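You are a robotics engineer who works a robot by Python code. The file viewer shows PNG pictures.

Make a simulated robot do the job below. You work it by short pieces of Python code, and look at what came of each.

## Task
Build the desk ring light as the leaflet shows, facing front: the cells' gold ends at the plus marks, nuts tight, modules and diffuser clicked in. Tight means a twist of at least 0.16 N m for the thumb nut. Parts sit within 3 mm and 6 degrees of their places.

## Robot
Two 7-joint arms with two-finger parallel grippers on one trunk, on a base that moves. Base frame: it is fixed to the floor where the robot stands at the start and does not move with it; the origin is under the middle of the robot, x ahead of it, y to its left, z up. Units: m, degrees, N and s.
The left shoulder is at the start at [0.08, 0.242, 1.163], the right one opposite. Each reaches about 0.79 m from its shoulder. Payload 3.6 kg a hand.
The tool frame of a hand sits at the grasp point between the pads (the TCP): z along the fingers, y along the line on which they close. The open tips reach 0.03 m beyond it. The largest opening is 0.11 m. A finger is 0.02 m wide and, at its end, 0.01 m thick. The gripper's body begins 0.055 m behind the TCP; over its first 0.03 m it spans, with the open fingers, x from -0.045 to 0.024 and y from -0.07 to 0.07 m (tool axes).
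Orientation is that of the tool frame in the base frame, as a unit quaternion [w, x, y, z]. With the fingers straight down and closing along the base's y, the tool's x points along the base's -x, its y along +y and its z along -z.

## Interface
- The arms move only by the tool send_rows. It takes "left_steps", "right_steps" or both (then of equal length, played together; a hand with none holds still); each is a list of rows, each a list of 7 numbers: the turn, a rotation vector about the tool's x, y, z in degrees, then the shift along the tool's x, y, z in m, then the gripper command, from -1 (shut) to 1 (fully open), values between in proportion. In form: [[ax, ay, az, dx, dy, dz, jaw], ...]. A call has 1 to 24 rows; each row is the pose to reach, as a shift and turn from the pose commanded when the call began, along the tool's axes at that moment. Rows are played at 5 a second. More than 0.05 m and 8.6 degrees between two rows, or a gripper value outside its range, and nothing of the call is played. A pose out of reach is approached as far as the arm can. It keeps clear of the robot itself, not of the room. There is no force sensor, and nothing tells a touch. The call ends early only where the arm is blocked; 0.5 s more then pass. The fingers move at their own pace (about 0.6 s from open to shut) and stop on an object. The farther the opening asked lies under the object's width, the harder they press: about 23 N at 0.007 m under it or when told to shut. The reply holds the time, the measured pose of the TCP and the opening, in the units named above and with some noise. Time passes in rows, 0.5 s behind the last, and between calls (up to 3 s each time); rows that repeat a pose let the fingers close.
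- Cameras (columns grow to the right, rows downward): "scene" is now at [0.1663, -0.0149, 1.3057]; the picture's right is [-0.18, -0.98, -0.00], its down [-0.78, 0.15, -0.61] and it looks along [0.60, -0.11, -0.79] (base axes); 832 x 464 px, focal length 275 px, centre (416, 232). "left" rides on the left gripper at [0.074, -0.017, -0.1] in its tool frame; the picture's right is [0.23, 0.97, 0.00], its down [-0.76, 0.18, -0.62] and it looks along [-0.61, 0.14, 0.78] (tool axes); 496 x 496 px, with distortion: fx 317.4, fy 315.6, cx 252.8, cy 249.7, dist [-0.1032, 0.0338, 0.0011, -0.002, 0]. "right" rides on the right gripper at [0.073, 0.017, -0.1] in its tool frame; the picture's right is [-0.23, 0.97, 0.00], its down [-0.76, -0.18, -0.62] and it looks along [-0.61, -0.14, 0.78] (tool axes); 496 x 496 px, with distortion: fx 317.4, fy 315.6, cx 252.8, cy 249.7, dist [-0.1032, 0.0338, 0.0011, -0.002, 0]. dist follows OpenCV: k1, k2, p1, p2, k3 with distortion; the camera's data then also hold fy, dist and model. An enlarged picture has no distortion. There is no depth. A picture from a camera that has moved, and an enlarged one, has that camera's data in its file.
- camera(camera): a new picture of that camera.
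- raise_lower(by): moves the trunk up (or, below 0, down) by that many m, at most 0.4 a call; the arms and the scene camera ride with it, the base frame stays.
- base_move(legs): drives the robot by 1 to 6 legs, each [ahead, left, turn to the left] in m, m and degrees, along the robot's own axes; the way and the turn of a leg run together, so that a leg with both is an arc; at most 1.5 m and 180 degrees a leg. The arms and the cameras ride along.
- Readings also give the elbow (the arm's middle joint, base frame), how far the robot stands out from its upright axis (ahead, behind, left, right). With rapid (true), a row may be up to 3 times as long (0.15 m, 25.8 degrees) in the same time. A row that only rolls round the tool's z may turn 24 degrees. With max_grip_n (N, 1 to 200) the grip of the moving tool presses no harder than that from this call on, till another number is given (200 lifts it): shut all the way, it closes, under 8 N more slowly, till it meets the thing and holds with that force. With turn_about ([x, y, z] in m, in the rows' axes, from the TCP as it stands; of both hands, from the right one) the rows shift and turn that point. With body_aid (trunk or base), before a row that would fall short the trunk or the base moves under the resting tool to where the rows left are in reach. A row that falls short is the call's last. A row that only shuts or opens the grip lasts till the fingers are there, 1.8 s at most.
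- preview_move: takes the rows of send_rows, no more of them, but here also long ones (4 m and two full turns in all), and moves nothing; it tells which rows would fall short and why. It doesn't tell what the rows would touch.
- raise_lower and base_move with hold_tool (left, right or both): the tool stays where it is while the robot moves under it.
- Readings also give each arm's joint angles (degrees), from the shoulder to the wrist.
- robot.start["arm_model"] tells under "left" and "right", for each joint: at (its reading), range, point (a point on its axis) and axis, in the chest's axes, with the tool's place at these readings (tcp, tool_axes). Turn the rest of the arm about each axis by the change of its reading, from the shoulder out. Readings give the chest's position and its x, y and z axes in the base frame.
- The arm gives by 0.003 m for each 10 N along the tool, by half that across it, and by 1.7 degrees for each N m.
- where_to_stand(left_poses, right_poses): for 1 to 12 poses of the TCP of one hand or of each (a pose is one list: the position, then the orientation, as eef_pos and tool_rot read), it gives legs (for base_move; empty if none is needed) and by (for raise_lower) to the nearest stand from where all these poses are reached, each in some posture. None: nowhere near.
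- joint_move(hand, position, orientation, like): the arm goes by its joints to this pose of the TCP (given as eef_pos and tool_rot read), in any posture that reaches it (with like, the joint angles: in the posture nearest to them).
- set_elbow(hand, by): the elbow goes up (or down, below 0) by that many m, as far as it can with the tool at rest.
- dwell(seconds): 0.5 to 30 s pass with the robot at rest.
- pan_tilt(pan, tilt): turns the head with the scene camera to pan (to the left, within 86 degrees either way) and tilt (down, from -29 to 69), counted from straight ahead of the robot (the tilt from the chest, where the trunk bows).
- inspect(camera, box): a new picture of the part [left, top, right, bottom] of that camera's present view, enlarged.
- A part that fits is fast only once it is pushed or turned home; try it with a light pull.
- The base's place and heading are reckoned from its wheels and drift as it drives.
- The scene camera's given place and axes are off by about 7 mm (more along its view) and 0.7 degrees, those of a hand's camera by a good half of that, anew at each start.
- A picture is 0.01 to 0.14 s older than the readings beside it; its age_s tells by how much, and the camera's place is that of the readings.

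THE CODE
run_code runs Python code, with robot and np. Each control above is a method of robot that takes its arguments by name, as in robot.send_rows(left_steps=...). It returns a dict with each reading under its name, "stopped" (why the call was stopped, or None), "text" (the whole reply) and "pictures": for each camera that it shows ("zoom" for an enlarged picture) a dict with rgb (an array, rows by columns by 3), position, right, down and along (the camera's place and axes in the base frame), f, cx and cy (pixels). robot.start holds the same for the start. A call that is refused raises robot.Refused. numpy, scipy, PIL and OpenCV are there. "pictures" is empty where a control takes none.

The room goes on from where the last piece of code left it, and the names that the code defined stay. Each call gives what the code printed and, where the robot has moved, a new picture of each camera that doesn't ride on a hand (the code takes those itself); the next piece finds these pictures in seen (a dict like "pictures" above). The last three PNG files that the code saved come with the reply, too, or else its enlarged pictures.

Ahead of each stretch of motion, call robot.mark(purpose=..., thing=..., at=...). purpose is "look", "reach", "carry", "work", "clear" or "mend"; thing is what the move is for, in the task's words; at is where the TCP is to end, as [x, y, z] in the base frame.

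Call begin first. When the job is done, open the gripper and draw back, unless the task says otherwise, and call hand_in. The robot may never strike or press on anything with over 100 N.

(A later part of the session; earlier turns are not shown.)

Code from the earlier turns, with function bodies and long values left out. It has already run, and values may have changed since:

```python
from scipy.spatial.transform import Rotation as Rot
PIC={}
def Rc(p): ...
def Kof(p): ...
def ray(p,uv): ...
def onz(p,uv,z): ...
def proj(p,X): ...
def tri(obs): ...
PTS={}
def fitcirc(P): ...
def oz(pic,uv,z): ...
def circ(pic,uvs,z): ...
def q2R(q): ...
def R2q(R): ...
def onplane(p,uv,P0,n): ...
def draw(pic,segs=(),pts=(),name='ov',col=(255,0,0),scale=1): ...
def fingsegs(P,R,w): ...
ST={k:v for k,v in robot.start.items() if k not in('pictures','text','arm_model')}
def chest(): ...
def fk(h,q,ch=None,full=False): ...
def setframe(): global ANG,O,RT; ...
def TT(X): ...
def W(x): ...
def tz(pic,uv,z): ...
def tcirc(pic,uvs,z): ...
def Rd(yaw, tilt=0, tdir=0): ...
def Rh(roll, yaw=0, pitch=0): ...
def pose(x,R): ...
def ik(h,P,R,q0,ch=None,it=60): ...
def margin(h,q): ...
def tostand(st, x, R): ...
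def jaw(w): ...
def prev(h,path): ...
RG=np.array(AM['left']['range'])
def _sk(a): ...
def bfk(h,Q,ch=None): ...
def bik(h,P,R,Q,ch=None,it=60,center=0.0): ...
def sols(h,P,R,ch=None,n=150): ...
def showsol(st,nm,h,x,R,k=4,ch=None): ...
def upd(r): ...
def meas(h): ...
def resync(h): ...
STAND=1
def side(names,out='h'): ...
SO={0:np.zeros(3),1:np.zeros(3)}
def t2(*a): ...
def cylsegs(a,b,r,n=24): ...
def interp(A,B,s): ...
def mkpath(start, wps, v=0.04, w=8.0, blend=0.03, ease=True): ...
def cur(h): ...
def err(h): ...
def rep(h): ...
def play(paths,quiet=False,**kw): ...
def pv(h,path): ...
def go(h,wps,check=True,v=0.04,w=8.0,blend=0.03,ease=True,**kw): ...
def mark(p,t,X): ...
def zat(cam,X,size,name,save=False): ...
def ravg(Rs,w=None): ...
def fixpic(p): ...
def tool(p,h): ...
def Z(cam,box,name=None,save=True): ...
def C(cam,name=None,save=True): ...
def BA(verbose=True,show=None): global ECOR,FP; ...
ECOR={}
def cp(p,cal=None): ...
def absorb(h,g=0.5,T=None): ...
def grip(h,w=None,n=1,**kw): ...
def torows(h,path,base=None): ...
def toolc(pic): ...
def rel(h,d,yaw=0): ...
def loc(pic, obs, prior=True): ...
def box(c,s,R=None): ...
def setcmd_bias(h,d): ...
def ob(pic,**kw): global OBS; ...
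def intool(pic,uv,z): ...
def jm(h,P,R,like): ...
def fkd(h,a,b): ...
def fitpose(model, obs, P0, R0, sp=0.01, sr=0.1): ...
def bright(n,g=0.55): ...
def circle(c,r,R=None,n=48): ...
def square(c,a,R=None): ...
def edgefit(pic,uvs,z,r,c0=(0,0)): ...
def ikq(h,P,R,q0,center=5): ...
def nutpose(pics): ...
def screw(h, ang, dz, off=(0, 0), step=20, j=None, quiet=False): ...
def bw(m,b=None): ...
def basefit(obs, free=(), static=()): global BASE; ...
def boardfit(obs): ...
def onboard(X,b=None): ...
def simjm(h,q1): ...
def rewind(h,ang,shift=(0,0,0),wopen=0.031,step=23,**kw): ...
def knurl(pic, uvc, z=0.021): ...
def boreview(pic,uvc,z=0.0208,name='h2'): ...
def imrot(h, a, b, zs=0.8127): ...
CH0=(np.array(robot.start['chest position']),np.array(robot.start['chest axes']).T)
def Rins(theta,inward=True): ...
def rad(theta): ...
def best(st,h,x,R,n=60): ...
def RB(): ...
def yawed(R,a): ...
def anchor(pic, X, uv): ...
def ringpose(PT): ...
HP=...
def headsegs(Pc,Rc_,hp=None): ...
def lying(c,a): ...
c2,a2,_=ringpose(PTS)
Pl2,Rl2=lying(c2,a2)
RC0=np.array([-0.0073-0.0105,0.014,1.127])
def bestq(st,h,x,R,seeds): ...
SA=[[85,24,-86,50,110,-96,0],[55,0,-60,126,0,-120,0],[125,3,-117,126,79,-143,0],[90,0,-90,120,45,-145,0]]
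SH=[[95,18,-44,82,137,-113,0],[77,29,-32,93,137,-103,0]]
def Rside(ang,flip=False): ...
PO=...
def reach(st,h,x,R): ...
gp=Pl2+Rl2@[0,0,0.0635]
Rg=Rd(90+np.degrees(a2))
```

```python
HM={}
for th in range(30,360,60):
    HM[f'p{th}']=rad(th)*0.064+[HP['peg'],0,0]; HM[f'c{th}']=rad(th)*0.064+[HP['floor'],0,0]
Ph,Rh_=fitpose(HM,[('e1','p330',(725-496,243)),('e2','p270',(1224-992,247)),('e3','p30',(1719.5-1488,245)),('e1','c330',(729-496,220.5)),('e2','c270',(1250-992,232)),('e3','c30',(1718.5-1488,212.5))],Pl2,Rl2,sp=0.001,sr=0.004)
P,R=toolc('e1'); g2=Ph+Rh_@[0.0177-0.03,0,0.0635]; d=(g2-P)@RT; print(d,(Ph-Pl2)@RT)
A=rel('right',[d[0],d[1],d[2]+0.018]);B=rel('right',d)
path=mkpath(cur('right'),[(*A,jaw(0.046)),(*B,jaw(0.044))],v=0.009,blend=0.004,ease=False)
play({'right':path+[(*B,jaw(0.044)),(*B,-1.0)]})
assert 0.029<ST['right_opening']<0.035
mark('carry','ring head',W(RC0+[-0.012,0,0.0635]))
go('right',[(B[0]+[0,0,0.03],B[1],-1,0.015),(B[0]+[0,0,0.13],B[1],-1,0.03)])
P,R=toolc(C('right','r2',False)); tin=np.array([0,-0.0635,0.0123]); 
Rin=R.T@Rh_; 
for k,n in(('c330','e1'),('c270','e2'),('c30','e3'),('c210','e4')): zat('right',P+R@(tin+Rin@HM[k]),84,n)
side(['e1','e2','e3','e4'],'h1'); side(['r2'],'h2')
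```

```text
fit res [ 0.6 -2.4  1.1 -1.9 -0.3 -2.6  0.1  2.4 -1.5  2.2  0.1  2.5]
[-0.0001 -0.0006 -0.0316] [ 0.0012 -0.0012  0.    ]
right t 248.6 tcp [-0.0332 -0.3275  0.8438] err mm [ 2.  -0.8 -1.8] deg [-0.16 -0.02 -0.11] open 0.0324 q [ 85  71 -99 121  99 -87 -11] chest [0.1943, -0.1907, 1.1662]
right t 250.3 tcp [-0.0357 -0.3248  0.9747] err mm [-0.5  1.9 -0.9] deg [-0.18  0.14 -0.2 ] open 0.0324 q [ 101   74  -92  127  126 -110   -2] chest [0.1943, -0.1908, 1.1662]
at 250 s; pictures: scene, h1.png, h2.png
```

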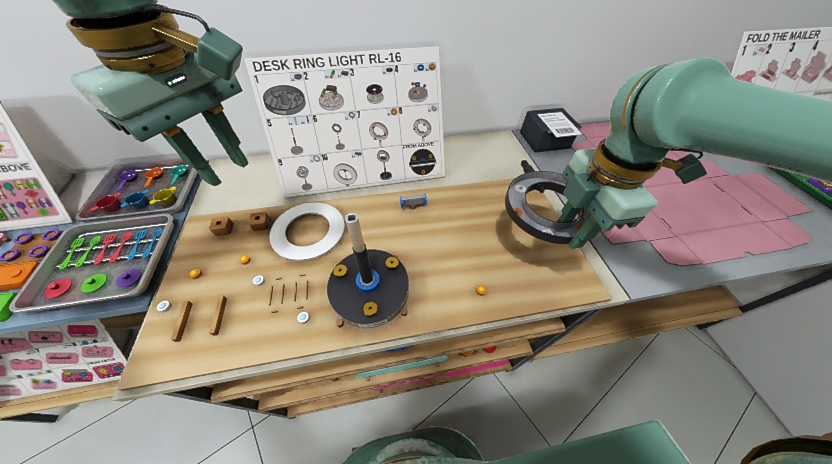

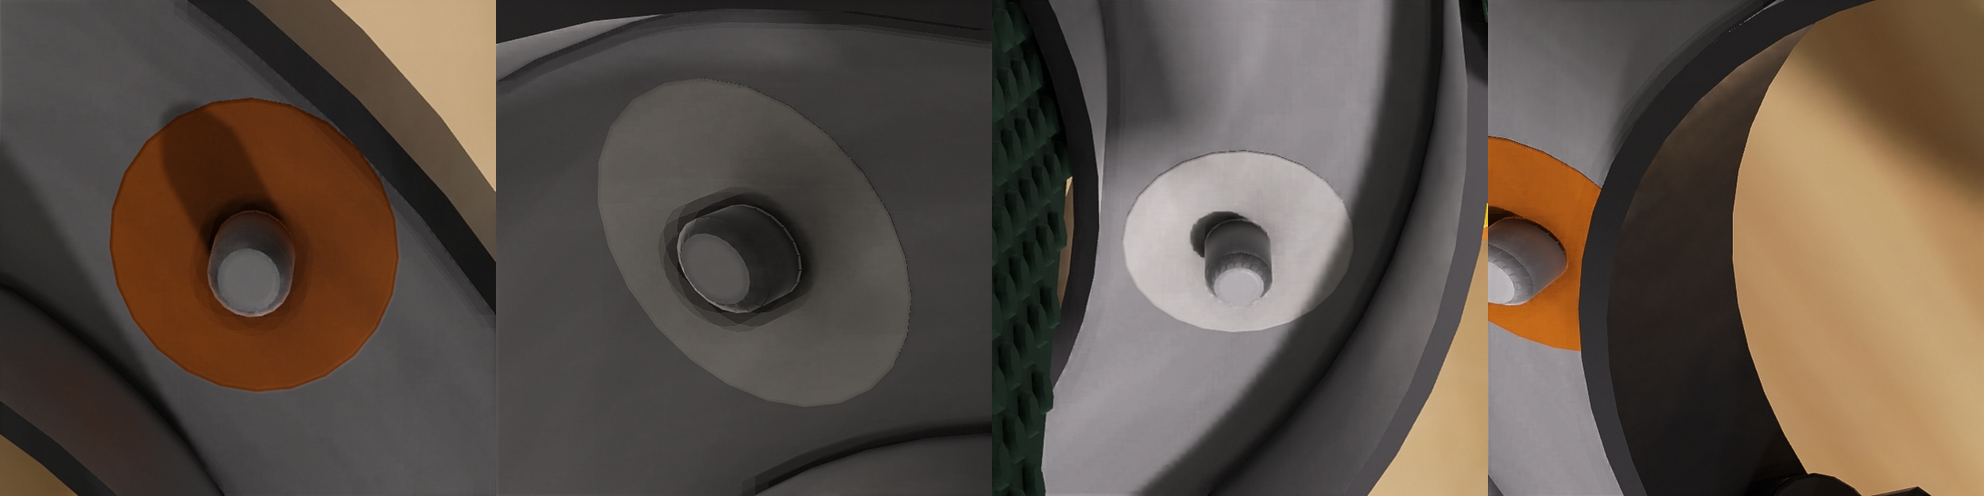

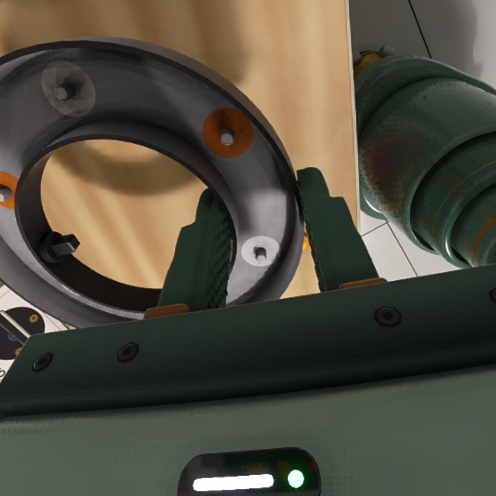

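```python
import inspect as _i
names=['W','TT','Rd','Rh','Rins','Rside','yawed','cur','jaw','rel','mkpath','go','play','pv','grip','jm','upd','resync','absorb','rep','meas','fkd','mark','ikq','sols','bik','bfk','simjm','tostand','bestq','reach','C','Z','zat','side','bright','draw','circle','square','box','cylsegs','cp','proj','tz','oz','t2','tcirc','edgefit','onplane','toolc','intool','loc','anchor','fitpose','basefit','headsegs','rad','imrot']
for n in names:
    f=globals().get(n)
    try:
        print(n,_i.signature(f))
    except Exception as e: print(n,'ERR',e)
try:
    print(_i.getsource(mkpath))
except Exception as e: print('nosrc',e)
print(STAND,SO,ECOR if 'ECOR' in globals() else None)
print({k:np.round(TT(v),4) if len(v)==3 else v for k,v in PTS.items()})
```

```text
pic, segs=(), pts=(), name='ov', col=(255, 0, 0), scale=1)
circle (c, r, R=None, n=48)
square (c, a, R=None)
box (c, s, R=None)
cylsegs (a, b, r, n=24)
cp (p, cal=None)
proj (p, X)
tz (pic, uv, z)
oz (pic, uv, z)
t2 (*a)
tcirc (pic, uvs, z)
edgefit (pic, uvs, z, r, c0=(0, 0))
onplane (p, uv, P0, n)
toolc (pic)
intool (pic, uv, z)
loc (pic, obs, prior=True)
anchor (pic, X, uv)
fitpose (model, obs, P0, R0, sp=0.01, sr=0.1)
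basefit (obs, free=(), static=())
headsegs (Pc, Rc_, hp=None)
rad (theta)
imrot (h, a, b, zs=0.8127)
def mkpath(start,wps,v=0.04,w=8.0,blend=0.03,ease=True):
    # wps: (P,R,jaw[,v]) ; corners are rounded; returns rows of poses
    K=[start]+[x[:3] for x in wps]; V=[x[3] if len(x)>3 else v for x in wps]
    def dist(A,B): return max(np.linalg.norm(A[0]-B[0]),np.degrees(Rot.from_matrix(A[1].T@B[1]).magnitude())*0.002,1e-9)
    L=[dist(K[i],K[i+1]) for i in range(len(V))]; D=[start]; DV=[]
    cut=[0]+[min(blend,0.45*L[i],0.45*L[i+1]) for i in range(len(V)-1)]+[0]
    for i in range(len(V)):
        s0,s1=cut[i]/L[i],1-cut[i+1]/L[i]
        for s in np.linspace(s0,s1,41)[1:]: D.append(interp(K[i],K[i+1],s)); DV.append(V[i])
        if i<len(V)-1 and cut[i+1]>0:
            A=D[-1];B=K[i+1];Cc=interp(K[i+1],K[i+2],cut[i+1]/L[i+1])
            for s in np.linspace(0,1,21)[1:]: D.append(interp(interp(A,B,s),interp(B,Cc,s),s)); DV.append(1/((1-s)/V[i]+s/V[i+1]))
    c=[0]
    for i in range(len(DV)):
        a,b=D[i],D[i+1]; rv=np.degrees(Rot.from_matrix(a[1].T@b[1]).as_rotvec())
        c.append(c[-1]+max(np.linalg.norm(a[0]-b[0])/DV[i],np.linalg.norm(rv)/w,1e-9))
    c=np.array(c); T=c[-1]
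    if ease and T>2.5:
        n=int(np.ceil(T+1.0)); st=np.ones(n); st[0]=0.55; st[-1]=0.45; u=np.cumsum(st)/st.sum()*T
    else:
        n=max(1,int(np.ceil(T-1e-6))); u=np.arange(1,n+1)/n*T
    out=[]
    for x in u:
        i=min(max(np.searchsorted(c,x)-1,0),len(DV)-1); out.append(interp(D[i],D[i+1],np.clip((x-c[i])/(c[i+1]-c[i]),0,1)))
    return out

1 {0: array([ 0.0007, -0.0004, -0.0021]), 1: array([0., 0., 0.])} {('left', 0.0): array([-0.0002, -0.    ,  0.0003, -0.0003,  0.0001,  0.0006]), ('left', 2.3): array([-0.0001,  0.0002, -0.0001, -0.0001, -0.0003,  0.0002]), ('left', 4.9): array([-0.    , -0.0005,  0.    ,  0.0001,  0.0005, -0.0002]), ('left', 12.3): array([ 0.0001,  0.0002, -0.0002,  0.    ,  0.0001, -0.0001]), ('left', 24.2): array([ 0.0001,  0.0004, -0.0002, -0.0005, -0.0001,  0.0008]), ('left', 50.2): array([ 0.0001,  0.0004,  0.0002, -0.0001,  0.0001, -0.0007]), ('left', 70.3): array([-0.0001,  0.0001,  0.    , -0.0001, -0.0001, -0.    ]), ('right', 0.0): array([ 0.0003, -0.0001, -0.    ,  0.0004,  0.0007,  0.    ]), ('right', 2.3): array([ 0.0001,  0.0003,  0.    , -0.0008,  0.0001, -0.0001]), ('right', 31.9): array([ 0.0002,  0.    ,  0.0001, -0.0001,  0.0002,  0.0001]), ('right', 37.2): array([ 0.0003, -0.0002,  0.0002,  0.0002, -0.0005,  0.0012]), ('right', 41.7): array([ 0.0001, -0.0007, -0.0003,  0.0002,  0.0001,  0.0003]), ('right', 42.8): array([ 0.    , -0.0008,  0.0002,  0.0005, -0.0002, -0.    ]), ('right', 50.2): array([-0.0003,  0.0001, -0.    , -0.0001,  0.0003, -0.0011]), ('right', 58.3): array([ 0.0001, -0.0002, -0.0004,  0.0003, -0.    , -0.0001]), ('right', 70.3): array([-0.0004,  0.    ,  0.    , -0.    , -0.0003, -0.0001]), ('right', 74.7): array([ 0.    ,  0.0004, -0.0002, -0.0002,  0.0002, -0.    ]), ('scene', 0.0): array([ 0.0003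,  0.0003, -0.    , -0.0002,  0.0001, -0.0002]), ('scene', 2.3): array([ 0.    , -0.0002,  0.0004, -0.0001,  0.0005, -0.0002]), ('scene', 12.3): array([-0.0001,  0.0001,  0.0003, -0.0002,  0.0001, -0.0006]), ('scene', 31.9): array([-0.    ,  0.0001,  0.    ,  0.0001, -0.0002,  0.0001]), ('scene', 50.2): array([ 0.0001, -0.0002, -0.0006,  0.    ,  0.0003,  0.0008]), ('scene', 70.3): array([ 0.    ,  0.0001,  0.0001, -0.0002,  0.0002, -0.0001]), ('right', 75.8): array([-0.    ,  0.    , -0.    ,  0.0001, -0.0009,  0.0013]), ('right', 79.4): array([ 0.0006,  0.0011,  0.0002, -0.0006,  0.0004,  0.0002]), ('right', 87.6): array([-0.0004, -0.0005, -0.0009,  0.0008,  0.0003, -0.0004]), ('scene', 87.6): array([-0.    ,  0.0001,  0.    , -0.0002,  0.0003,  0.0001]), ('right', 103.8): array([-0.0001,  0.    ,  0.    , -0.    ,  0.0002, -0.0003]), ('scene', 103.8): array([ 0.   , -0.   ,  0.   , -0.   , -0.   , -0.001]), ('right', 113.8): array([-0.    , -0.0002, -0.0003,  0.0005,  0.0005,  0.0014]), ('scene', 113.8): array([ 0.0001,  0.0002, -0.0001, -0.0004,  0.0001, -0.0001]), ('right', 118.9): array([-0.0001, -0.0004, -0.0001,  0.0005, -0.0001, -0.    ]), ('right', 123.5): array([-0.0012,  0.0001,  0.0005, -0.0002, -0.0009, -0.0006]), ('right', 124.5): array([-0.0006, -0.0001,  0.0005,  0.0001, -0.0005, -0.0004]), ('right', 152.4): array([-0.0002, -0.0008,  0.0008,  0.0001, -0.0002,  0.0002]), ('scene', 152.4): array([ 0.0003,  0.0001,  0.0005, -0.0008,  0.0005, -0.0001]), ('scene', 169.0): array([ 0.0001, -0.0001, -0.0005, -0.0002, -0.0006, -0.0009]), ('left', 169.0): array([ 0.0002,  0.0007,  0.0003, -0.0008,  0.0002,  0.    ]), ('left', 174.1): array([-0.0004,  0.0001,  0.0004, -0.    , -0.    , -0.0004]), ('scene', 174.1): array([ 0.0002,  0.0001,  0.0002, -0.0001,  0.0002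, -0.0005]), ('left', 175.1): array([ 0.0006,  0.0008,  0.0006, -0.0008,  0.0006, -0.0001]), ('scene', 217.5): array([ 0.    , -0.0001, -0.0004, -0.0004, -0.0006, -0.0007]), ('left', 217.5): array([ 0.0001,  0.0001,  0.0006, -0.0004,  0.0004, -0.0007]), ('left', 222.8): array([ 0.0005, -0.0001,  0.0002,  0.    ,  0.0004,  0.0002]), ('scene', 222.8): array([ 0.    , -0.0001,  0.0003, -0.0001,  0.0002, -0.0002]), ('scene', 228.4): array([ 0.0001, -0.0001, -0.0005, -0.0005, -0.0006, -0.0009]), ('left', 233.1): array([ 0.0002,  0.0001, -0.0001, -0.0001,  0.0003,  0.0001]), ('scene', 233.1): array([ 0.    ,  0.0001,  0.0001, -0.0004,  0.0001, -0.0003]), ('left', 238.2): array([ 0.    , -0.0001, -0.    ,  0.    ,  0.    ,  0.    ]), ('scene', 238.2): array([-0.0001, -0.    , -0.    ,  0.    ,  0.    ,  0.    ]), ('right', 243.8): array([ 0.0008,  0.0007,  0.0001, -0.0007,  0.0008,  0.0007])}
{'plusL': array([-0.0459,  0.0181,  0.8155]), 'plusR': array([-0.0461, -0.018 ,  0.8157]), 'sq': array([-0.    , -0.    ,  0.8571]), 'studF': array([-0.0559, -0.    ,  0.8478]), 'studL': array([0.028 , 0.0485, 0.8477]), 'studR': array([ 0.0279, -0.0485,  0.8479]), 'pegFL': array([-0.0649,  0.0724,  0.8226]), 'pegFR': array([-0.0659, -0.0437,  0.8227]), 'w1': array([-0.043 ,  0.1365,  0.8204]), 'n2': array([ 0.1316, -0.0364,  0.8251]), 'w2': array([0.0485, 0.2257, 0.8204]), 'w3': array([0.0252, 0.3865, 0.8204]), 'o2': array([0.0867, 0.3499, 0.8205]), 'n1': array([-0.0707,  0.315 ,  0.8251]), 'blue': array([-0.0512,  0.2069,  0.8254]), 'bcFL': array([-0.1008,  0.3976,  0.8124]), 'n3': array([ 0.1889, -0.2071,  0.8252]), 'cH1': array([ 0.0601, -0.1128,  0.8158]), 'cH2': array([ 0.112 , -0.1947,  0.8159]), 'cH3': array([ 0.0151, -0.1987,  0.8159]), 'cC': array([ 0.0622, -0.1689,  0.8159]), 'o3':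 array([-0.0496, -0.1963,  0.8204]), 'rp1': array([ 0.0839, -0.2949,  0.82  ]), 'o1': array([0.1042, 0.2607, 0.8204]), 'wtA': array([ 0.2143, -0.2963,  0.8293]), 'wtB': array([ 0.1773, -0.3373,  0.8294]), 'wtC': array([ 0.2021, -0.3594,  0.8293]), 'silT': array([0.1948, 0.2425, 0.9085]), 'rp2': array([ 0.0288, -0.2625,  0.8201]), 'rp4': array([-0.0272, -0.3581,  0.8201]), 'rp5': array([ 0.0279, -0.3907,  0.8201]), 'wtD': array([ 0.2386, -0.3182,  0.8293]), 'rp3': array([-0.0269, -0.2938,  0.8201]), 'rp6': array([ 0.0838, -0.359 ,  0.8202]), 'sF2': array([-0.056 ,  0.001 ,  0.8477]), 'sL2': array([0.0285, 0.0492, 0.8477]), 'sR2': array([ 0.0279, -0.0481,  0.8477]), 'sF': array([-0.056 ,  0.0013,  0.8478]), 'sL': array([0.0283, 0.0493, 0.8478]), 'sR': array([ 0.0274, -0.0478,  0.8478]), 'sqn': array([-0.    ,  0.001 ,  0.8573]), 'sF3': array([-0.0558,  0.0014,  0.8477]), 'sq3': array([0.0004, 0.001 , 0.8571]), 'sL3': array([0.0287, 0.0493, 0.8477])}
at 250 s; pictures: none, as the robot has not moved
```

```python
print(tin,Rin)
Pt,Rt=toolc('e1')
obs=[('e1','p330',(248,279)),('e1','c330',(254,244)),('e2','p270',(716-496,268)),('e2','c270',(754-496,242)),('e3','p30',(1239-992,288)),('e3','c30',(1238-992,241))]
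Ph,Rhd=fitpose(HM,obs,Pt+Rt@tin,Rt@Rin,0.003,0.03)
print((Ph-Pt)@Rt, np.degrees(Rot.from_matrix(Rin.T@Rt.T@Rhd).as_rotvec()))
p=C('right','r0',False)
im=draw('r0',headsegs(Pt+Rt@tin,Rt@Rin),name=None,scale=2)
side([im],'h')
p=C('scene','s0')
```

```text
[ 0.     -0.0635  0.0123] [[-0.0004  1.      0.0023]
 [ 0.0006 -0.0023  1.    ]
 [ 1.      0.0004 -0.0006]]
fit res [-0.6 -2.1 -0.6  4.9  1.1 -4.4 -1.5  3.   0.5 -4.9  1.3  3.6]
[ 0.0001 -0.0636  0.0131] [-0.0395 -1.3882  0.3928]
at 250 s; pictures: h.png, s0.png
```

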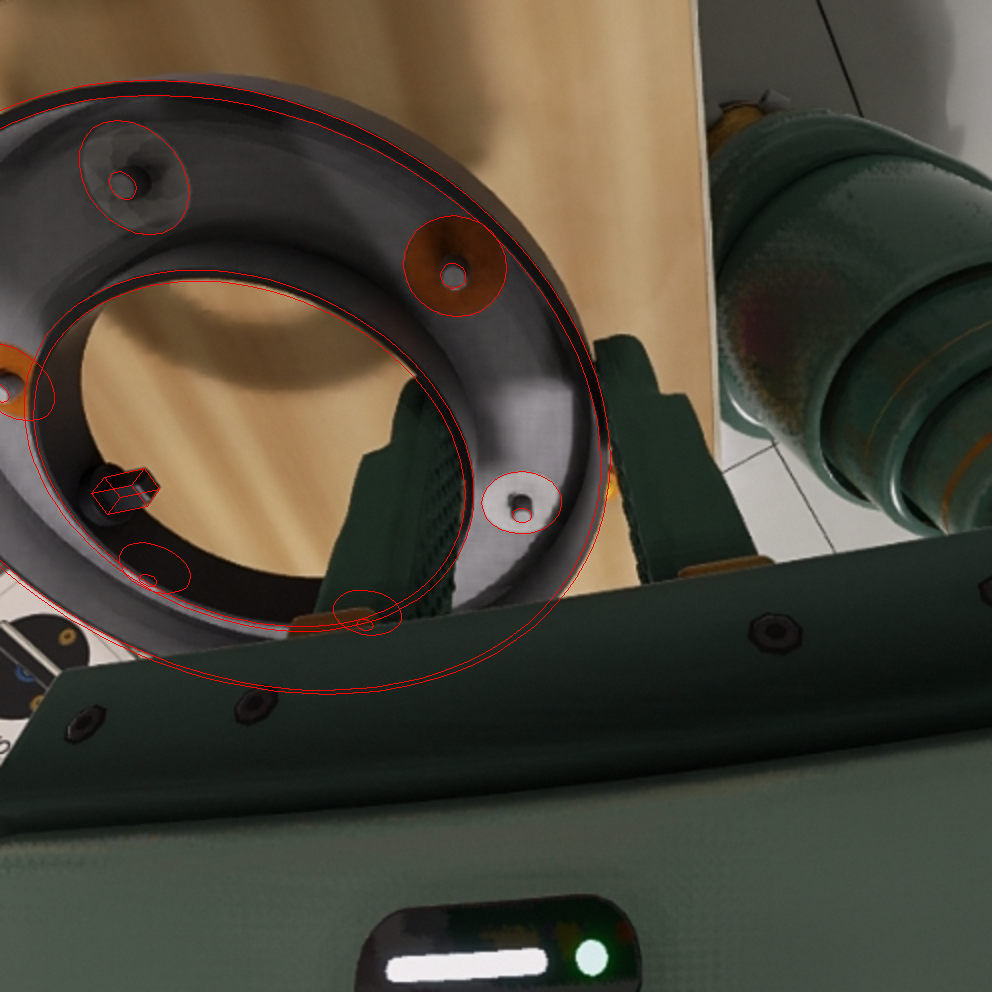

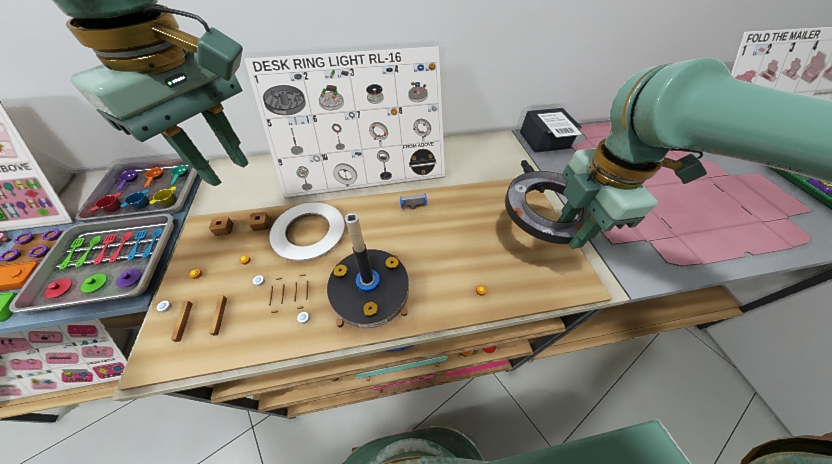

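```python
Z('scene',[300,100,450,184],'lf1')
Z('scene',[265,135,385,202],'lf2')
Z('scene',[350,130,450,186],'lf3')
```

```text
at 250 s; pictures: lf1.png, lf2.png, lf3.png
```

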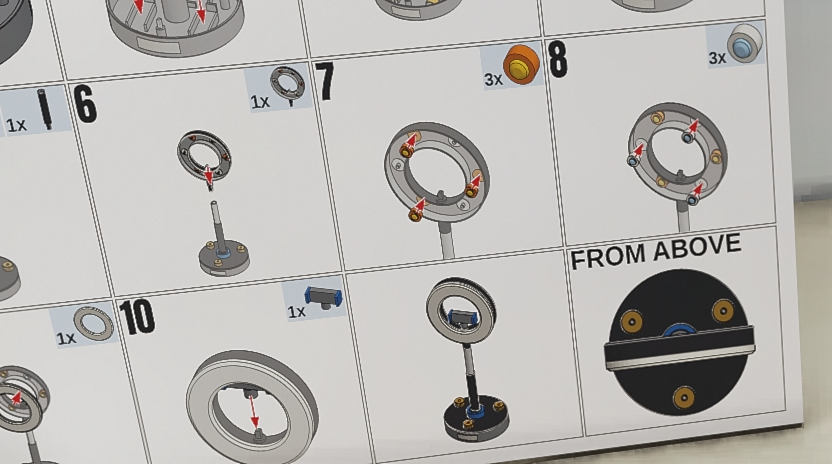

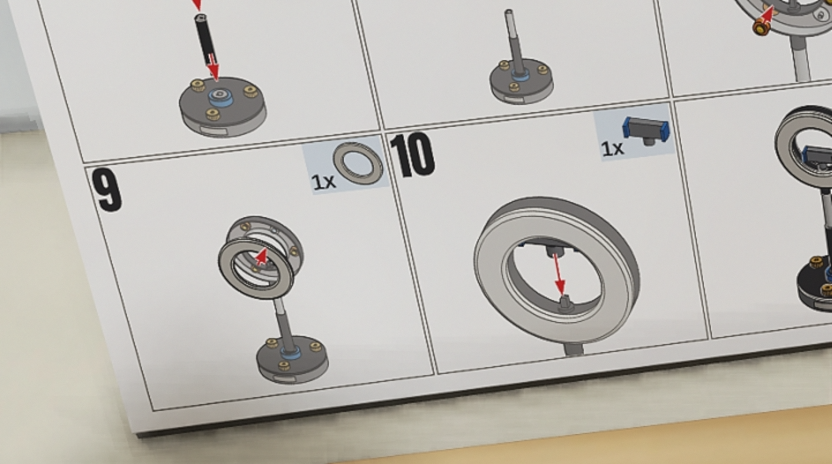

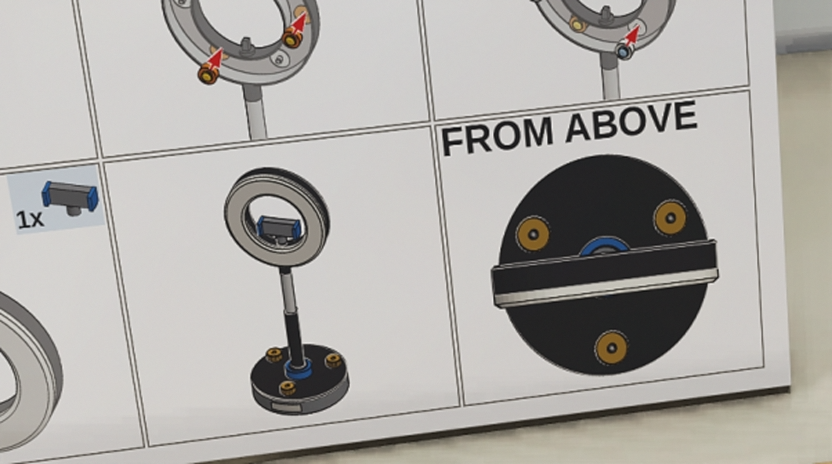

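```python
print(ST['robot x, y, heading'], TT([*ST['robot x, y, heading'][:2],0]), np.degrees(ANG), RG.tolist())
B=(-0.555,0.095,-10)
RC0=np.array([-0.0178,0.014,1.127])
def mirror(q): return q
SR=[[111,12,-89,122,68,-142,-121],[101,74,-92,127,126,-110,-2]]+SA+SH
Rm=Rins(-90,False)
xm=RC0-(RT.T@Rm)@tin
print('mount tcp',xm)
tests=[('right','mount',xm,Rm),('right','o3 pick',[-0.049,-0.196,0.846],Rd(90)),('right','o3 ins',RC0+rad(90)*0.064+[-0.015,0,0],Rins(90)),
('right','hold',RC0+[0.01,-0.012,0.088],Rside(45,True)),('left','hold',RC0+[0.01,0.012,0.088],Rside(-45)),('left','wait',[-0.007,0.15,1.17],Rside(-45)),
('left','o1',[0.104,0.261,0.846],Rd(-90)),('left','o2',[0.087,0.35,0.846],Rd(-90)),('left','w3',[0.025,0.387,0.846],Rd(-90)),('left','w1',[-0.043,0.136,0.846],Rd(-90)),('left','dif',[0.096,0.138,0.846],Rd(-90)),
('right','clamp',[0.19,-0.105,0.86],Rd(0,45,0))]
for th in (330,210,30,150,270):
    for inw in (True,False): tests.append(('left',f'ins{th} {inw}',RC0+rad(th)*0.064+[-0.015,0,0],Rins(th,inw)))
for h,n,x,R in tests:
    q,m=bestq(B,h,x,R,SR); print(h,n,q.round().astype(int),round(m))
```

```text
[0.1359, -0.1757, -15.0] [-0.4248 -0.001   0.    ] -14.906732002518597 [[-66.0, 170.0], [-23.0, 147.0], [-147.0, 147.0], [2.0, 144.0], [-164.0, 164.0], [-164.0, 164.0], [-172.0, 172.0]]
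mount tcp [-0.0301  0.014   1.1905]
right mount [ 110   17  -94  121   46 -114 -136] 23
right o3 pick [ 81  34 -85  83 106 -99 -21] 57
right o3 ins [ 102   30 -100  128   30 -107 -138] 16
right hold [  98    8  -42   62  141 -123    2] 23
left hold [  92   16  -39   82  127 -115   21] 37
left wait [  82   35  -34   94  138 -118   15] 26
left o1 [ 84  31 -85  56 109 -96 -25] 54
left o2 [  74   43  -68   65  104 -103  -28] 60
left w3 [  66   56  -64   85  105 -104  -22] 59
left w1 [  72   29  -75   94  103 -113   18] 50
left dif [ 87  14 -92  46 113 -94 -19] 37
right clamp [ 83  -5 -91  20  72 -38  39] 18
left ins330 True [  61    0  -53  121    8 -127  118] 23
left ins330 False [  64    2  -55  121   13 -131  -57] 23
left ins210 True [  47    6  -60  119  -11 -111 -119] 25
left ins210 False [  44    5  -57  119  -15 -107   56] 25
left ins30 True [ 123    1 -107  109   81 -140  137] 24
left ins30 False [ 124    1 -107  109   81 -140  -43] 24
left ins150 True [  71    3  -81  106   21 -136  -23] 26
left ins150 False [  56   -1  -68  106   -4 -119  133] 22
left ins270 True [  75   19  -75  127   34 -144 -143] 17
left ins270 False [  45    3  -48  127   -9 -109  -15] 17
at 250 s; pictures: none, as the robot has not moved
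```

```python
mark('carry','ring head',W(xm))
r=robot.base_move(legs=[[-0.138,0.084,-10.0]]); upd(r); print(r['stopped'])
r=robot.pan_tilt(pan=0,tilt=42); upd(r); print(r['text'])
print(TT([*ST['robot x, y, heading'][:2],0]))
STAND=2; SO[2]=np.zeros(3)
C('scene','s1'); C('left','l1',False); C('right','r1',False); side(['l1','r1'])
```

```text
None
t: 253.2
left_eef_pos: [0.542, -0.1086, 1.0994]
left_tool_rot: [-0.001, -0.216, 0.976, -0.003]
left_opening: 0.0301
left_joint angles: [134.0, 34.1, -112.9, 100.2, -93.4, 100.1, -102.0]
left_elbow: [0.4891, 0.1762, 1.3073]
right_eef_pos: [0.253, -0.5087, 0.9747]
right_tool_rot: [-0.002, -0.533, 0.846, -0.002]
right_opening: 0.0324
right_joint angles: [101.2, 74.5, -91.5, 127.0, 125.3, -109.4, -2.0]
right_elbow: [-0.0141, -0.6117, 1.1677]
trunk travel left (down, up): [-0.28, 0.483]
robot x, y, heading: [0.0384, -0.0497, -25.1]
stands out: [0.542, 0.297, 0.467, 0.6]
chest position: [0.0928, -0.0738, 1.1667]
chest axes: [[0.8929, -0.4184, -0.1667], [0.4243, 0.9055, 0.0001], [0.1509, -0.0709, 0.986]]
head pan, tilt: [-0.1, 42.0]
[-0.5515  0.0957  0.    ]
at 253 s; pictures: scene, s1.png, h.png
```

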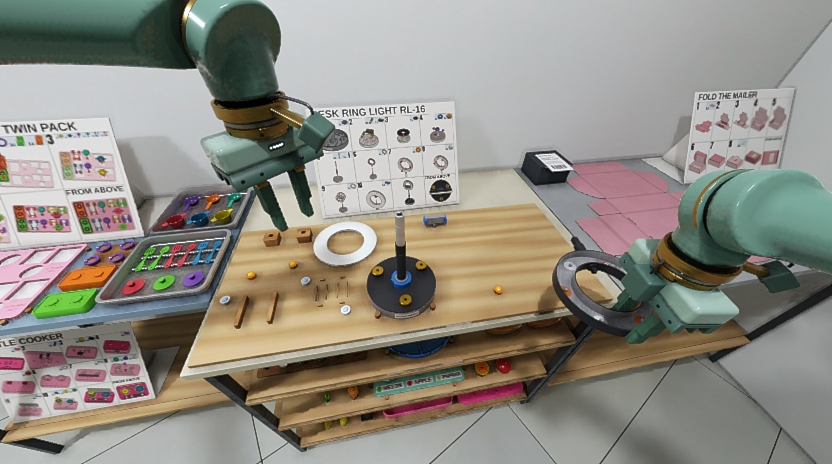

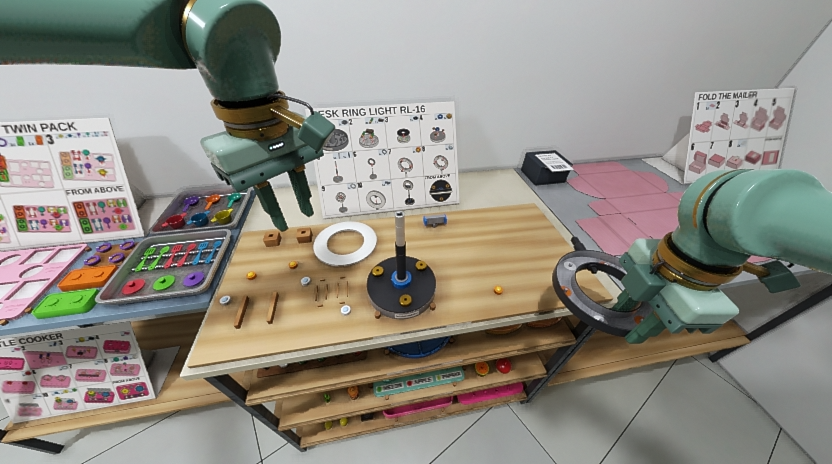

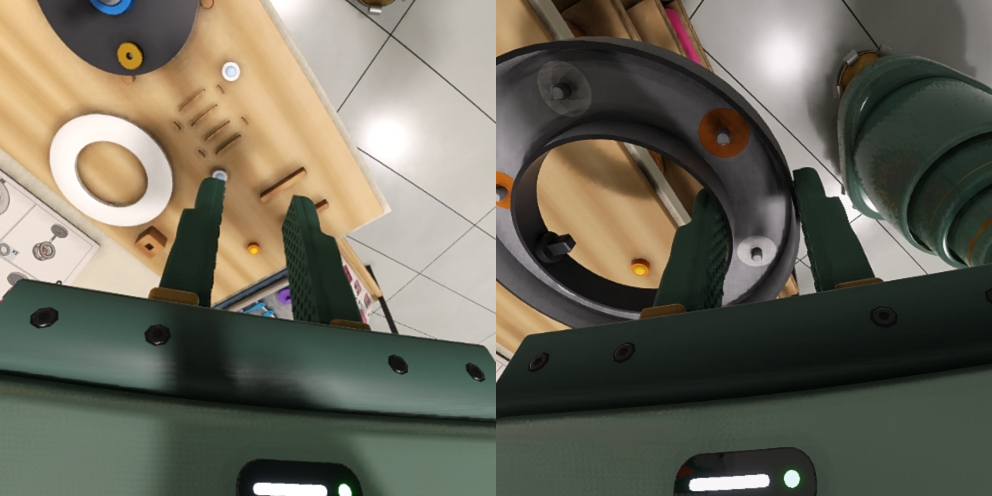

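```python
resync('left'); resync('right')
PTS['ptop']=W([-0.0073,0.014,1.027])
def crop(cam,k,size,name,X=None):
    X=PTS[k] if X is None else X
    p=zat(cam,X,size,name); im=draw(name,pts=[X],name=None,col=(0,255,0)); u=proj(cp(p),X)[0]
    print(name,k,u.round(1),p['rgb'].shape)
    return im
ims=[crop('left','w1',60,'a1'),crop('left','o1',60,'a2'),crop('right','o3',60,'a3')]
side(ims,'h')
ims=[crop('scene','o3',40,'b1'),crop('scene','w1',40,'b2')]
side(ims,'h2')
ims=[crop('scene','w3',40,'b3'),crop('scene','ptop',40,'b4')]
side(ims,'h3')
```

```text
a1 w1 [251.7 250. ] (496, 496, 3)
a2 o1 [245.7 252.3] (496, 496, 3)
a3 o3 [250.9 245. ] (496, 496, 3)
b1 o3 [412.4 236.4] (464, 832, 3)
b2 w1 [413.8 232.3] (464, 832, 3)
b3 w3 [416.  235.5] (464, 832, 3)
b4 ptop [411.9 227. ] (464, 832, 3)
at 253 s; pictures: h.png, h2.png, h3.png
```

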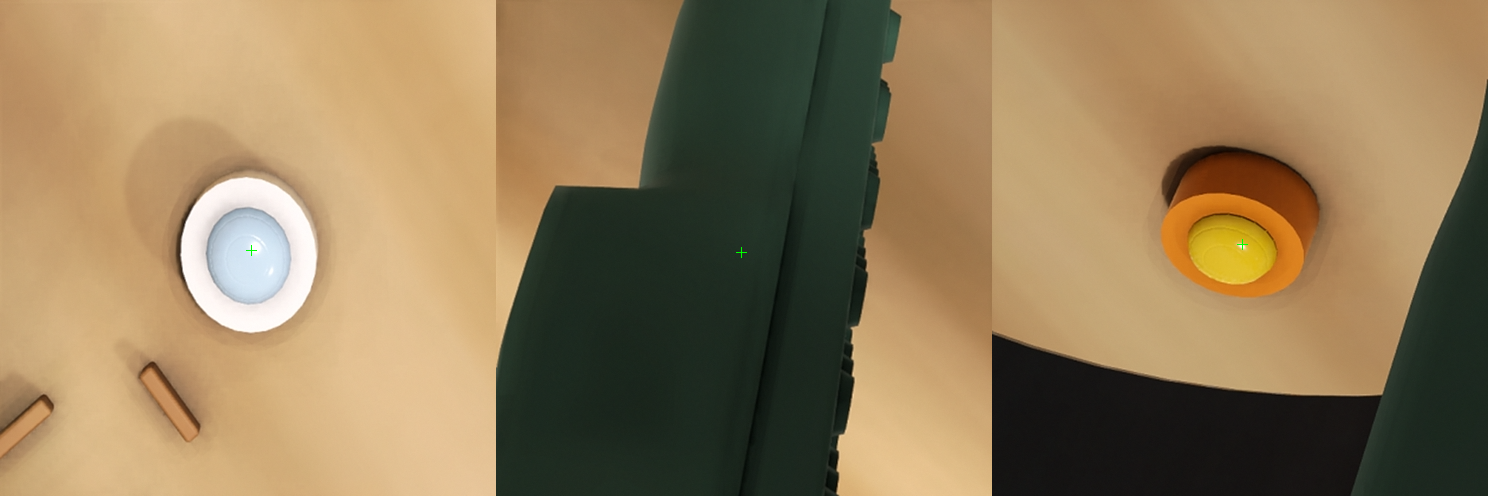

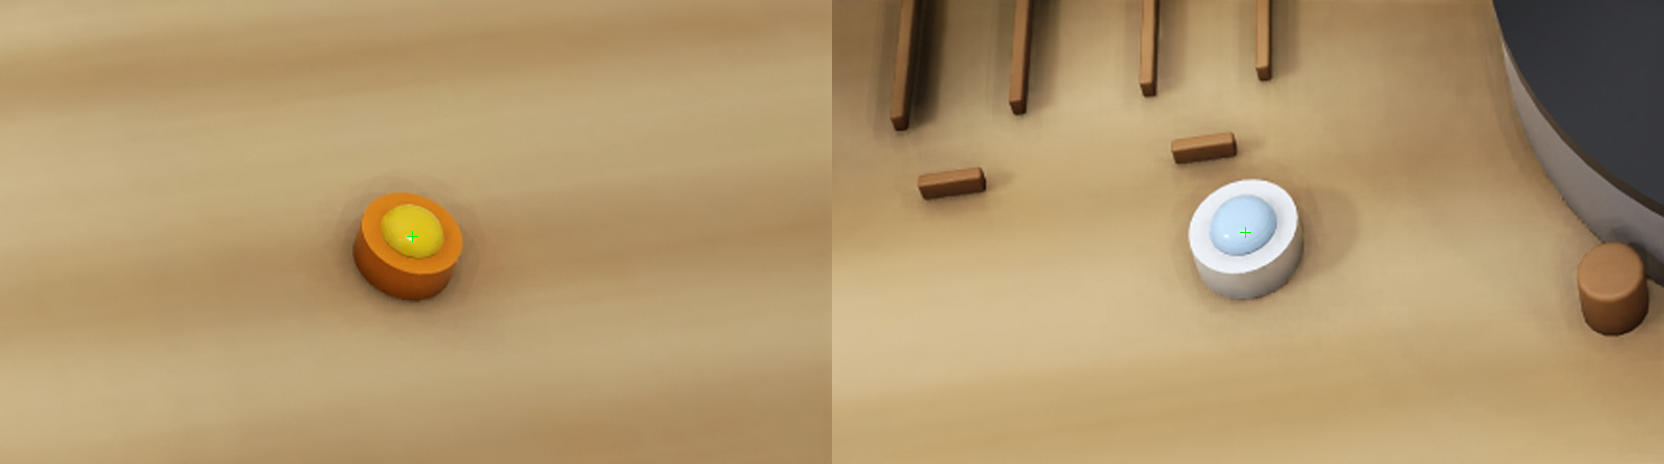

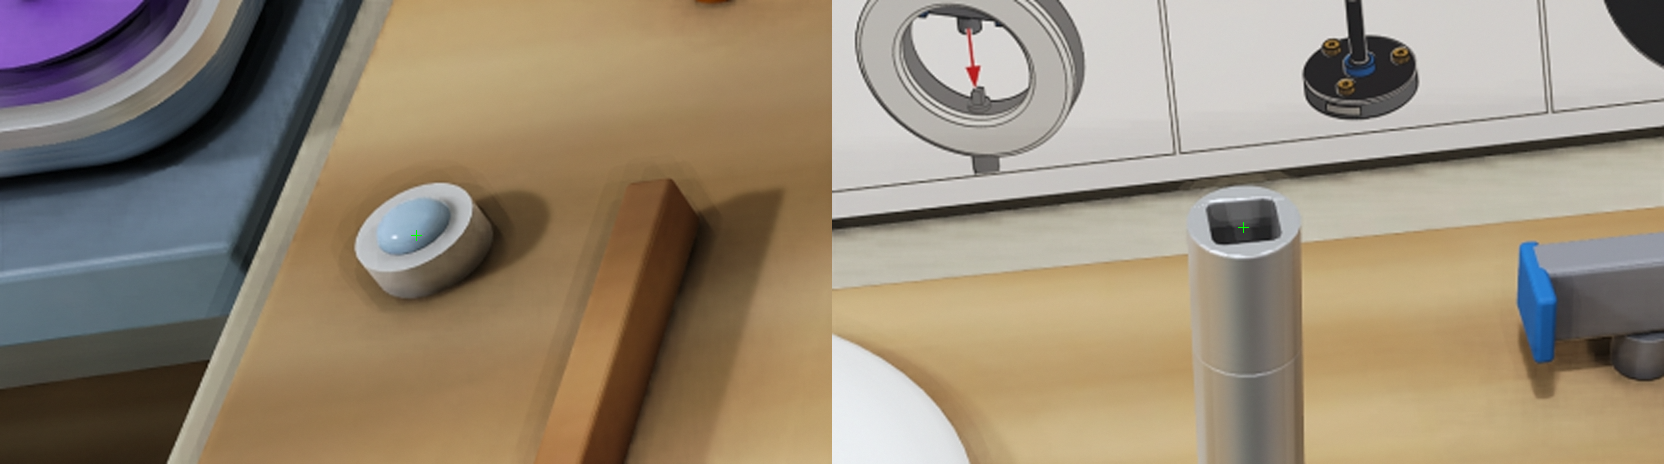

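```python
ob=[('a1','w1',(249,255)),('a3','o3',(241,245)),('b1','o3',(412,233.5)),('b2','w1',(411.5,226.5)),('b3','w3',(413.5,227)),('b4','ptop',(412.5,221))]
for n,k,uv in ob: print(n,k,((tz(n,uv,PTS[k][2])-TT(PTS[k]))*1000).round(2))
ims=[crop('left','o2',60,'a2'),crop('left','w2',60,'a4'),crop('left','pegFL',60,'a5')]
side(ims,'h')
ims=[crop('scene','o1',40,'b5'),crop('scene','o2',40,'b6')]
side(ims,'h2')
ims=[crop('scene','w2',40,'b7'),crop('scene','pegFR',40,'b8')]
side(ims,'h3')
```

```text
a1 w1 [0.69 0.25 0.  ]
a3 o3 [ 1.23 -0.52  0.  ]
b1 o3 [ 0.65 -0.19  0.  ]
b2 w1 [1.26 0.4  0.  ]
b3 w3 [2.04 1.03 0.  ]
b4 ptop [ 1.41 -0.29  0.  ]
a2 o2 [249.3 243.8] (496, 496, 3)
a4 w2 [251.9 247.9] (496, 496, 3)
a5 pegFL [246.    4.4] (496, 496, 3)
b5 o1 [413.6 226.7] (464, 832, 3)
b6 o2 [415.2 235.5] (464, 832, 3)
b7 w2 [416.6 231.1] (464, 832, 3)
b8 pegFR [416.2 226.9] (464, 832, 3)
at 253 s; pictures: h.png, h2.png, h3.png
```

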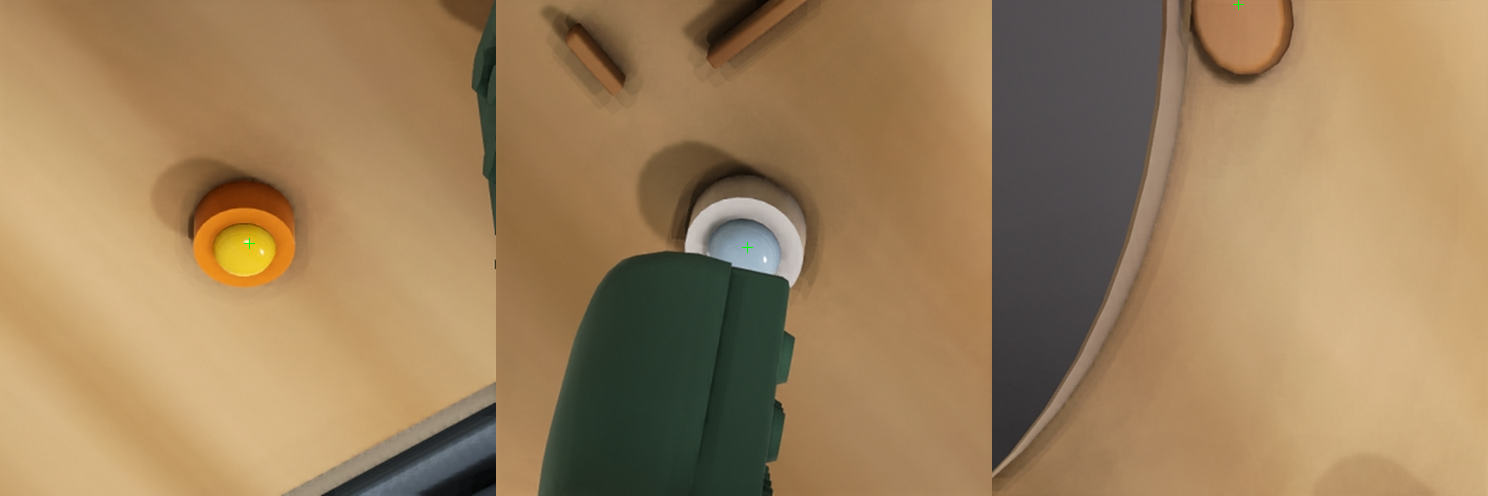

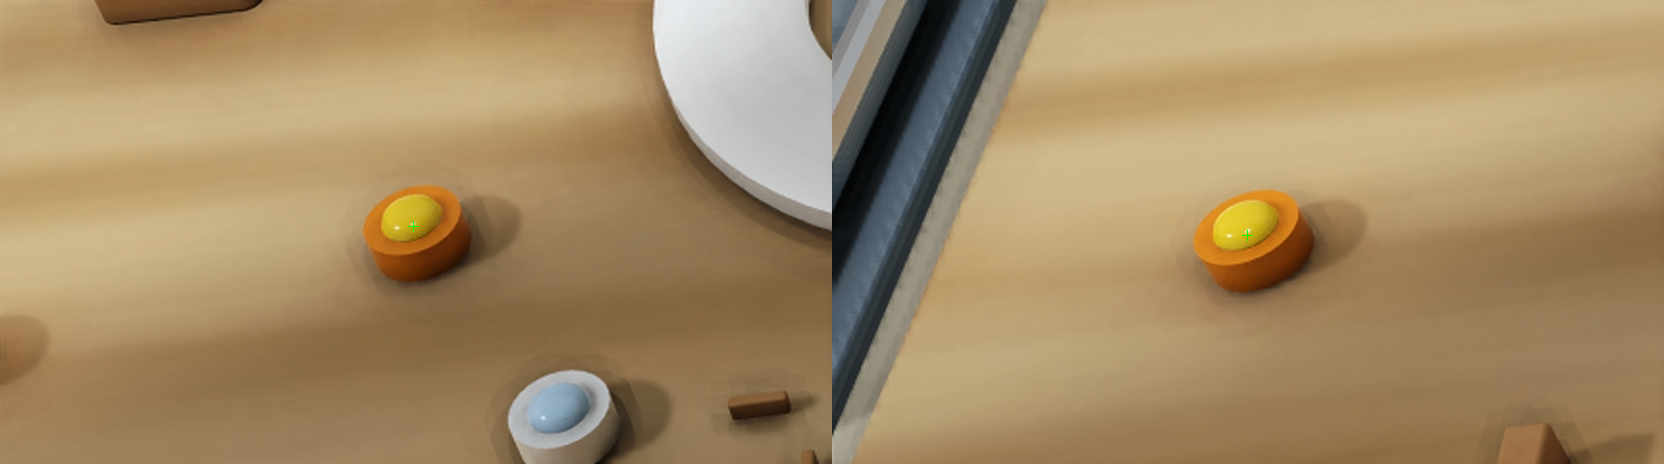

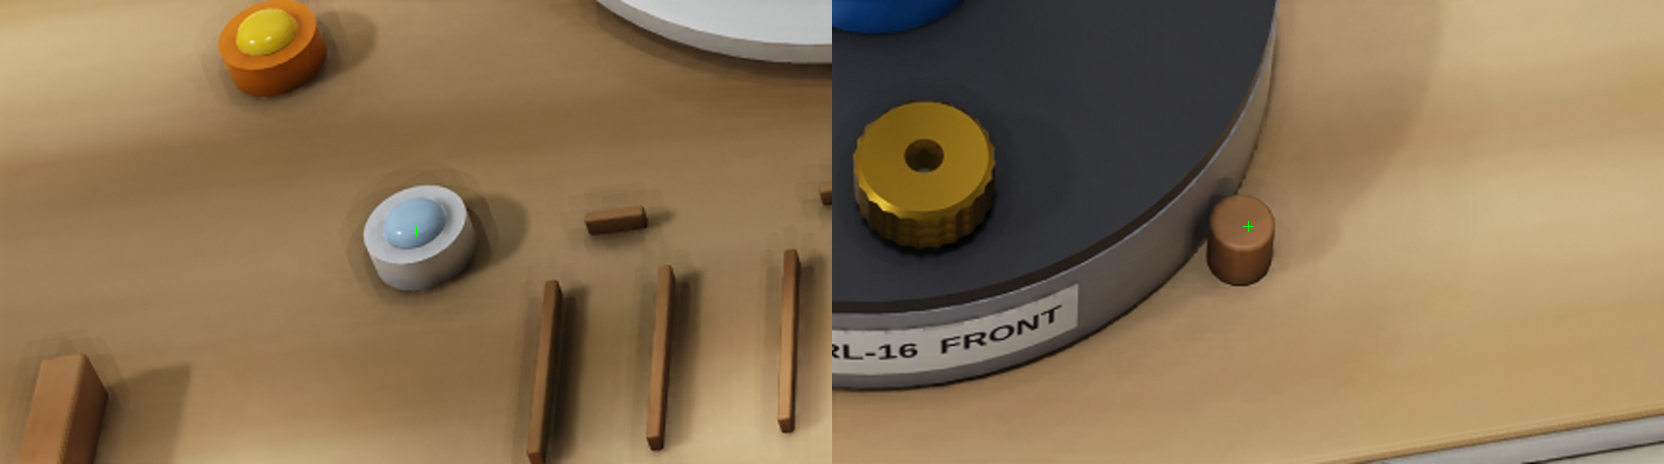

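```python
ob+=[('a2','o2',(244.5,248)),('b5','o1',(413,220.5)),('b6','o2',(414.5,228)),('b7','w2',(415.5,226)),('b8','pegFR',(410,224))]
A=[];b=[]
for n,k,uv in ob:
    x=TT(PTS[k]); d=tz(n,uv,PTS[k][2])-x; print(n,k,(d*1000).round(2))
    A+=[[1,0,-x[1]],[0,1,x[0]]]; b+=[d[0],d[1]]
s=np.linalg.lstsq(np.array(A),np.array(b),rcond=None)[0]; print(s[:2]*1000,np.degrees(s[2]))
old={k:TT(v) for k,v in PTS.items()}
O=O+RT@np.array([s[0],s[1],0]); ANG=ANG+s[2]; RT=Rot.from_rotvec([0,0,ANG]).as_matrix()
for k in PTS: PTS[k]=W(old[k])
Pw=W([-0.007,0.15,1.17]); Rw=Rside(-45)
for s_ in sols('left',Pw,Rw): print(s_[0].round(),round(s_[1]),TT(s_[2]).round(3))
qw,ok=ikq('left',Pw,Rw,[82,35,-34,94,138,-118,15]); print(qw.round(),ok); simjm('left',qw)
```

```text
a1 w1 [0.69 0.25 0.  ]
a3 o3 [ 1.23 -0.52  0.  ]
b1 o3 [ 0.65 -0.19  0.  ]
b2 w1 [1.26 0.4  0.  ]
b3 w3 [2.04 1.03 0.  ]
b4 ptop [ 1.41 -0.29  0.  ]
a2 o2 [1.32 0.26 0.  ]
b5 o1 [1.77 0.35 0.  ]
b6 o2 [2.02 0.61 0.  ]
b7 w2 [1.32 0.34 0.  ]
b8 pegFR [0.77 0.97 0.  ]
[1.1419 0.3036] -0.07684388282416554
[  86.   40.  -42.   95. -112.  108.  120.] 49 [-0.154  0.459  1.126]
[120.  50. -93.  95. -71.  76. 121.] 49 [-0.188  0.501  1.24 ]
[  84.   38.  -38.   95.  138. -112.   13.] 26 [-0.151  0.45   1.116]
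[-40. 134.  58.  95. -47.  64. 111.] 13 [-0.211  0.49   1.305]
[-53. 130.  78.  95. 156. -72. -21.] 8 [-0.195  0.5    1.26 ]
[154. -23. 146.  95.  42. 112.  21.] 0 [-0.264  0.181  1.389]
[ -24.  147.   30.   95. -163.  -58.  -59.] 0 [-0.237  0.446  1.374]
[ 154.  -23.  146.   95.  -65. -112.  -87.] 0 [-0.264  0.181  1.389]
[  85.   39.  -40.   95.  138. -111.   12.] True
[[-0.05, 0.169, 1.1], [-0.095, 0.033, 1.165], [-0.074, -0.023, 1.298], [0.023, 0.011, 1.367], [0.097, 0.066, 1.314], [0.075, 0.104, 1.22], [-0.007, 0.15, 1.17]]
at 253 s; pictures: none, as the robot has not moved
```

```python
Rm=Rins(-90,False); xm=RC0-(RT.T@Rm)@tin
Pa=W(xm+[0,0,0.030])
q0=np.array(ST['right_joint angles']); q1,ok=ikq('right',Pa,Rm,[110,17,-94,121,46,-114,-136]); print(q1.round(),ok)
def jpath(h,q0,q1,n=21):
    p,r,ax,pt=bfk(h,q0+np.linspace(0,1,n)[:,None]*(q1-q0)); return p,r,pt
p,r,pt=jpath('right',q0,q1,11)
for i in range(11):
    tip=p[i]+r[i]@(tin+Rin@[0.0105,0,-0.121]); c=p[i]+r[i]@tin
    print(TT(p[i]).round(3),'ring',TT(c).round(3),'tip',TT(tip).round(3),'z',(RT.T@r[i])[:,2].round(2),'wrist',TT(pt[i,5]).round(3),'elbow',TT(pt[i,3]).round(3))
print(TT(ST['chest position']),TT(PIC['s1']['position']))
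```

```text
[ 118.   18.  -96.  121.   52. -111. -135.] True
[-0.226 -0.292  0.975] ring [-0.164 -0.304  0.963] tip [-0.045 -0.325  0.953] z [ 0.   -0.01 -1.  ] wrist [-0.227 -0.291  1.165] elbow [-0.459 -0.464  1.166]
[-0.19  -0.284  0.985] ring [-0.126 -0.276  0.98 ] tip [-0.006 -0.259  0.981] z [ 0.12 -0.1  -0.99] wrist [-0.213 -0.264  1.173] elbow [-0.429 -0.456  1.171]
[-0.155 -0.27   1.   ] ring [-0.096 -0.243  0.997] tip [ 0.013 -0.19   1.003] z [ 0.25 -0.18 -0.95] wrist [-0.202 -0.235  1.181] elbow [-0.4   -0.446  1.177]
[-0.121 -0.252  1.019] ring [-0.072 -0.209  1.014] tip [ 0.015 -0.125  1.017] z [ 0.38 -0.24 -0.89] wrist [-0.193 -0.205  1.188] elbow [-0.372 -0.433  1.185]
[-0.09  -0.227  1.042] ring [-0.055 -0.174  1.031] tip [ 0.006 -0.069  1.02 ] z [ 0.52 -0.28 -0.81] wrist [-0.188 -0.174  1.196] elbow [-0.346 -0.417  1.194]
[-0.063 -0.198  1.069] ring [-0.042 -0.141  1.048] tip [-0.009 -0.028  1.016] z [ 0.65 -0.29 -0.71] wrist [-0.186 -0.143  1.203] elbow [-0.323 -0.398  1.204]
[-0.042 -0.163  1.098] ring [-0.032 -0.109  1.065] tip [-0.022 -0.001  1.009] z [ 0.76 -0.27 -0.58] wrist [-0.187 -0.111  1.209] elbow [-0.301 -0.377  1.214]
[-0.027 -0.124  1.129] ring [-0.024 -0.078  1.083] tip [-0.03   0.012  1.002] z [ 0.86 -0.24 -0.45] wrist [-0.191 -0.079  1.214] elbow [-0.282 -0.353  1.225]
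[-0.02 -0.08  1.16] ring [-0.019 -0.048  1.104] tip [-0.029  0.016  1.001] z [ 0.94 -0.17 -0.3 ] wrist [-0.198 -0.047  1.218] elbow [-0.266 -0.328  1.237]
[-0.021 -0.034  1.191] ring [-0.016 -0.018  1.129] tip [-0.02   0.014  1.012] z [ 0.98 -0.09 -0.15] wrist [-0.208 -0.016  1.22 ] elbow [-0.253 -0.301  1.248]
[-0.03   0.014  1.22 ] ring [-0.018  0.014  1.157] tip [-0.007  0.014  1.036] z [ 1. -0. -0.] wrist [-0.22   0.014  1.22 ] elbow [-0.242 -0.272  1.259]
[-0.4939  0.0854  1.1667] [-0.3794  0.0641  1.3212]
at 253 s; pictures: none, as the robot has not moved
```

```python
Pw=W([-0.007,0.14,1.20]); Rw=Rside(-45)
qw,ok=ikq('left',Pw,Rw,[82,35,-34,94,138,-118,15]); print(qw.round(),ok); simjm('left',qw)
mark('reach','ring head (to steady it)',Pw)
try:
    jm('left',Pw,Rw,qw)
except robot.Refused as e: print('refused',e)
C('left','l2')
```

```text
[  90.   36.  -41.   91.  140. -113.   14.] True
[[-0.05, 0.169, 1.1], [-0.093, 0.031, 1.171], [-0.072, -0.025, 1.31], [0.023, 0.008, 1.385], [0.097, 0.061, 1.337], [0.074, 0.096, 1.246], [-0.007, 0.14, 1.2]]
None []
left t 258.9 tcp [-0.006   0.1401  1.1999] err mm [ 1.   0.1 -0.1] deg [-0.12 -0.02  0.12] open 0.0301 q [107  45 -68  91 146 -92  -1] chest [0.0916, -0.0738, 1.1647]
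at 259 s; pictures: scene, l2.png
```

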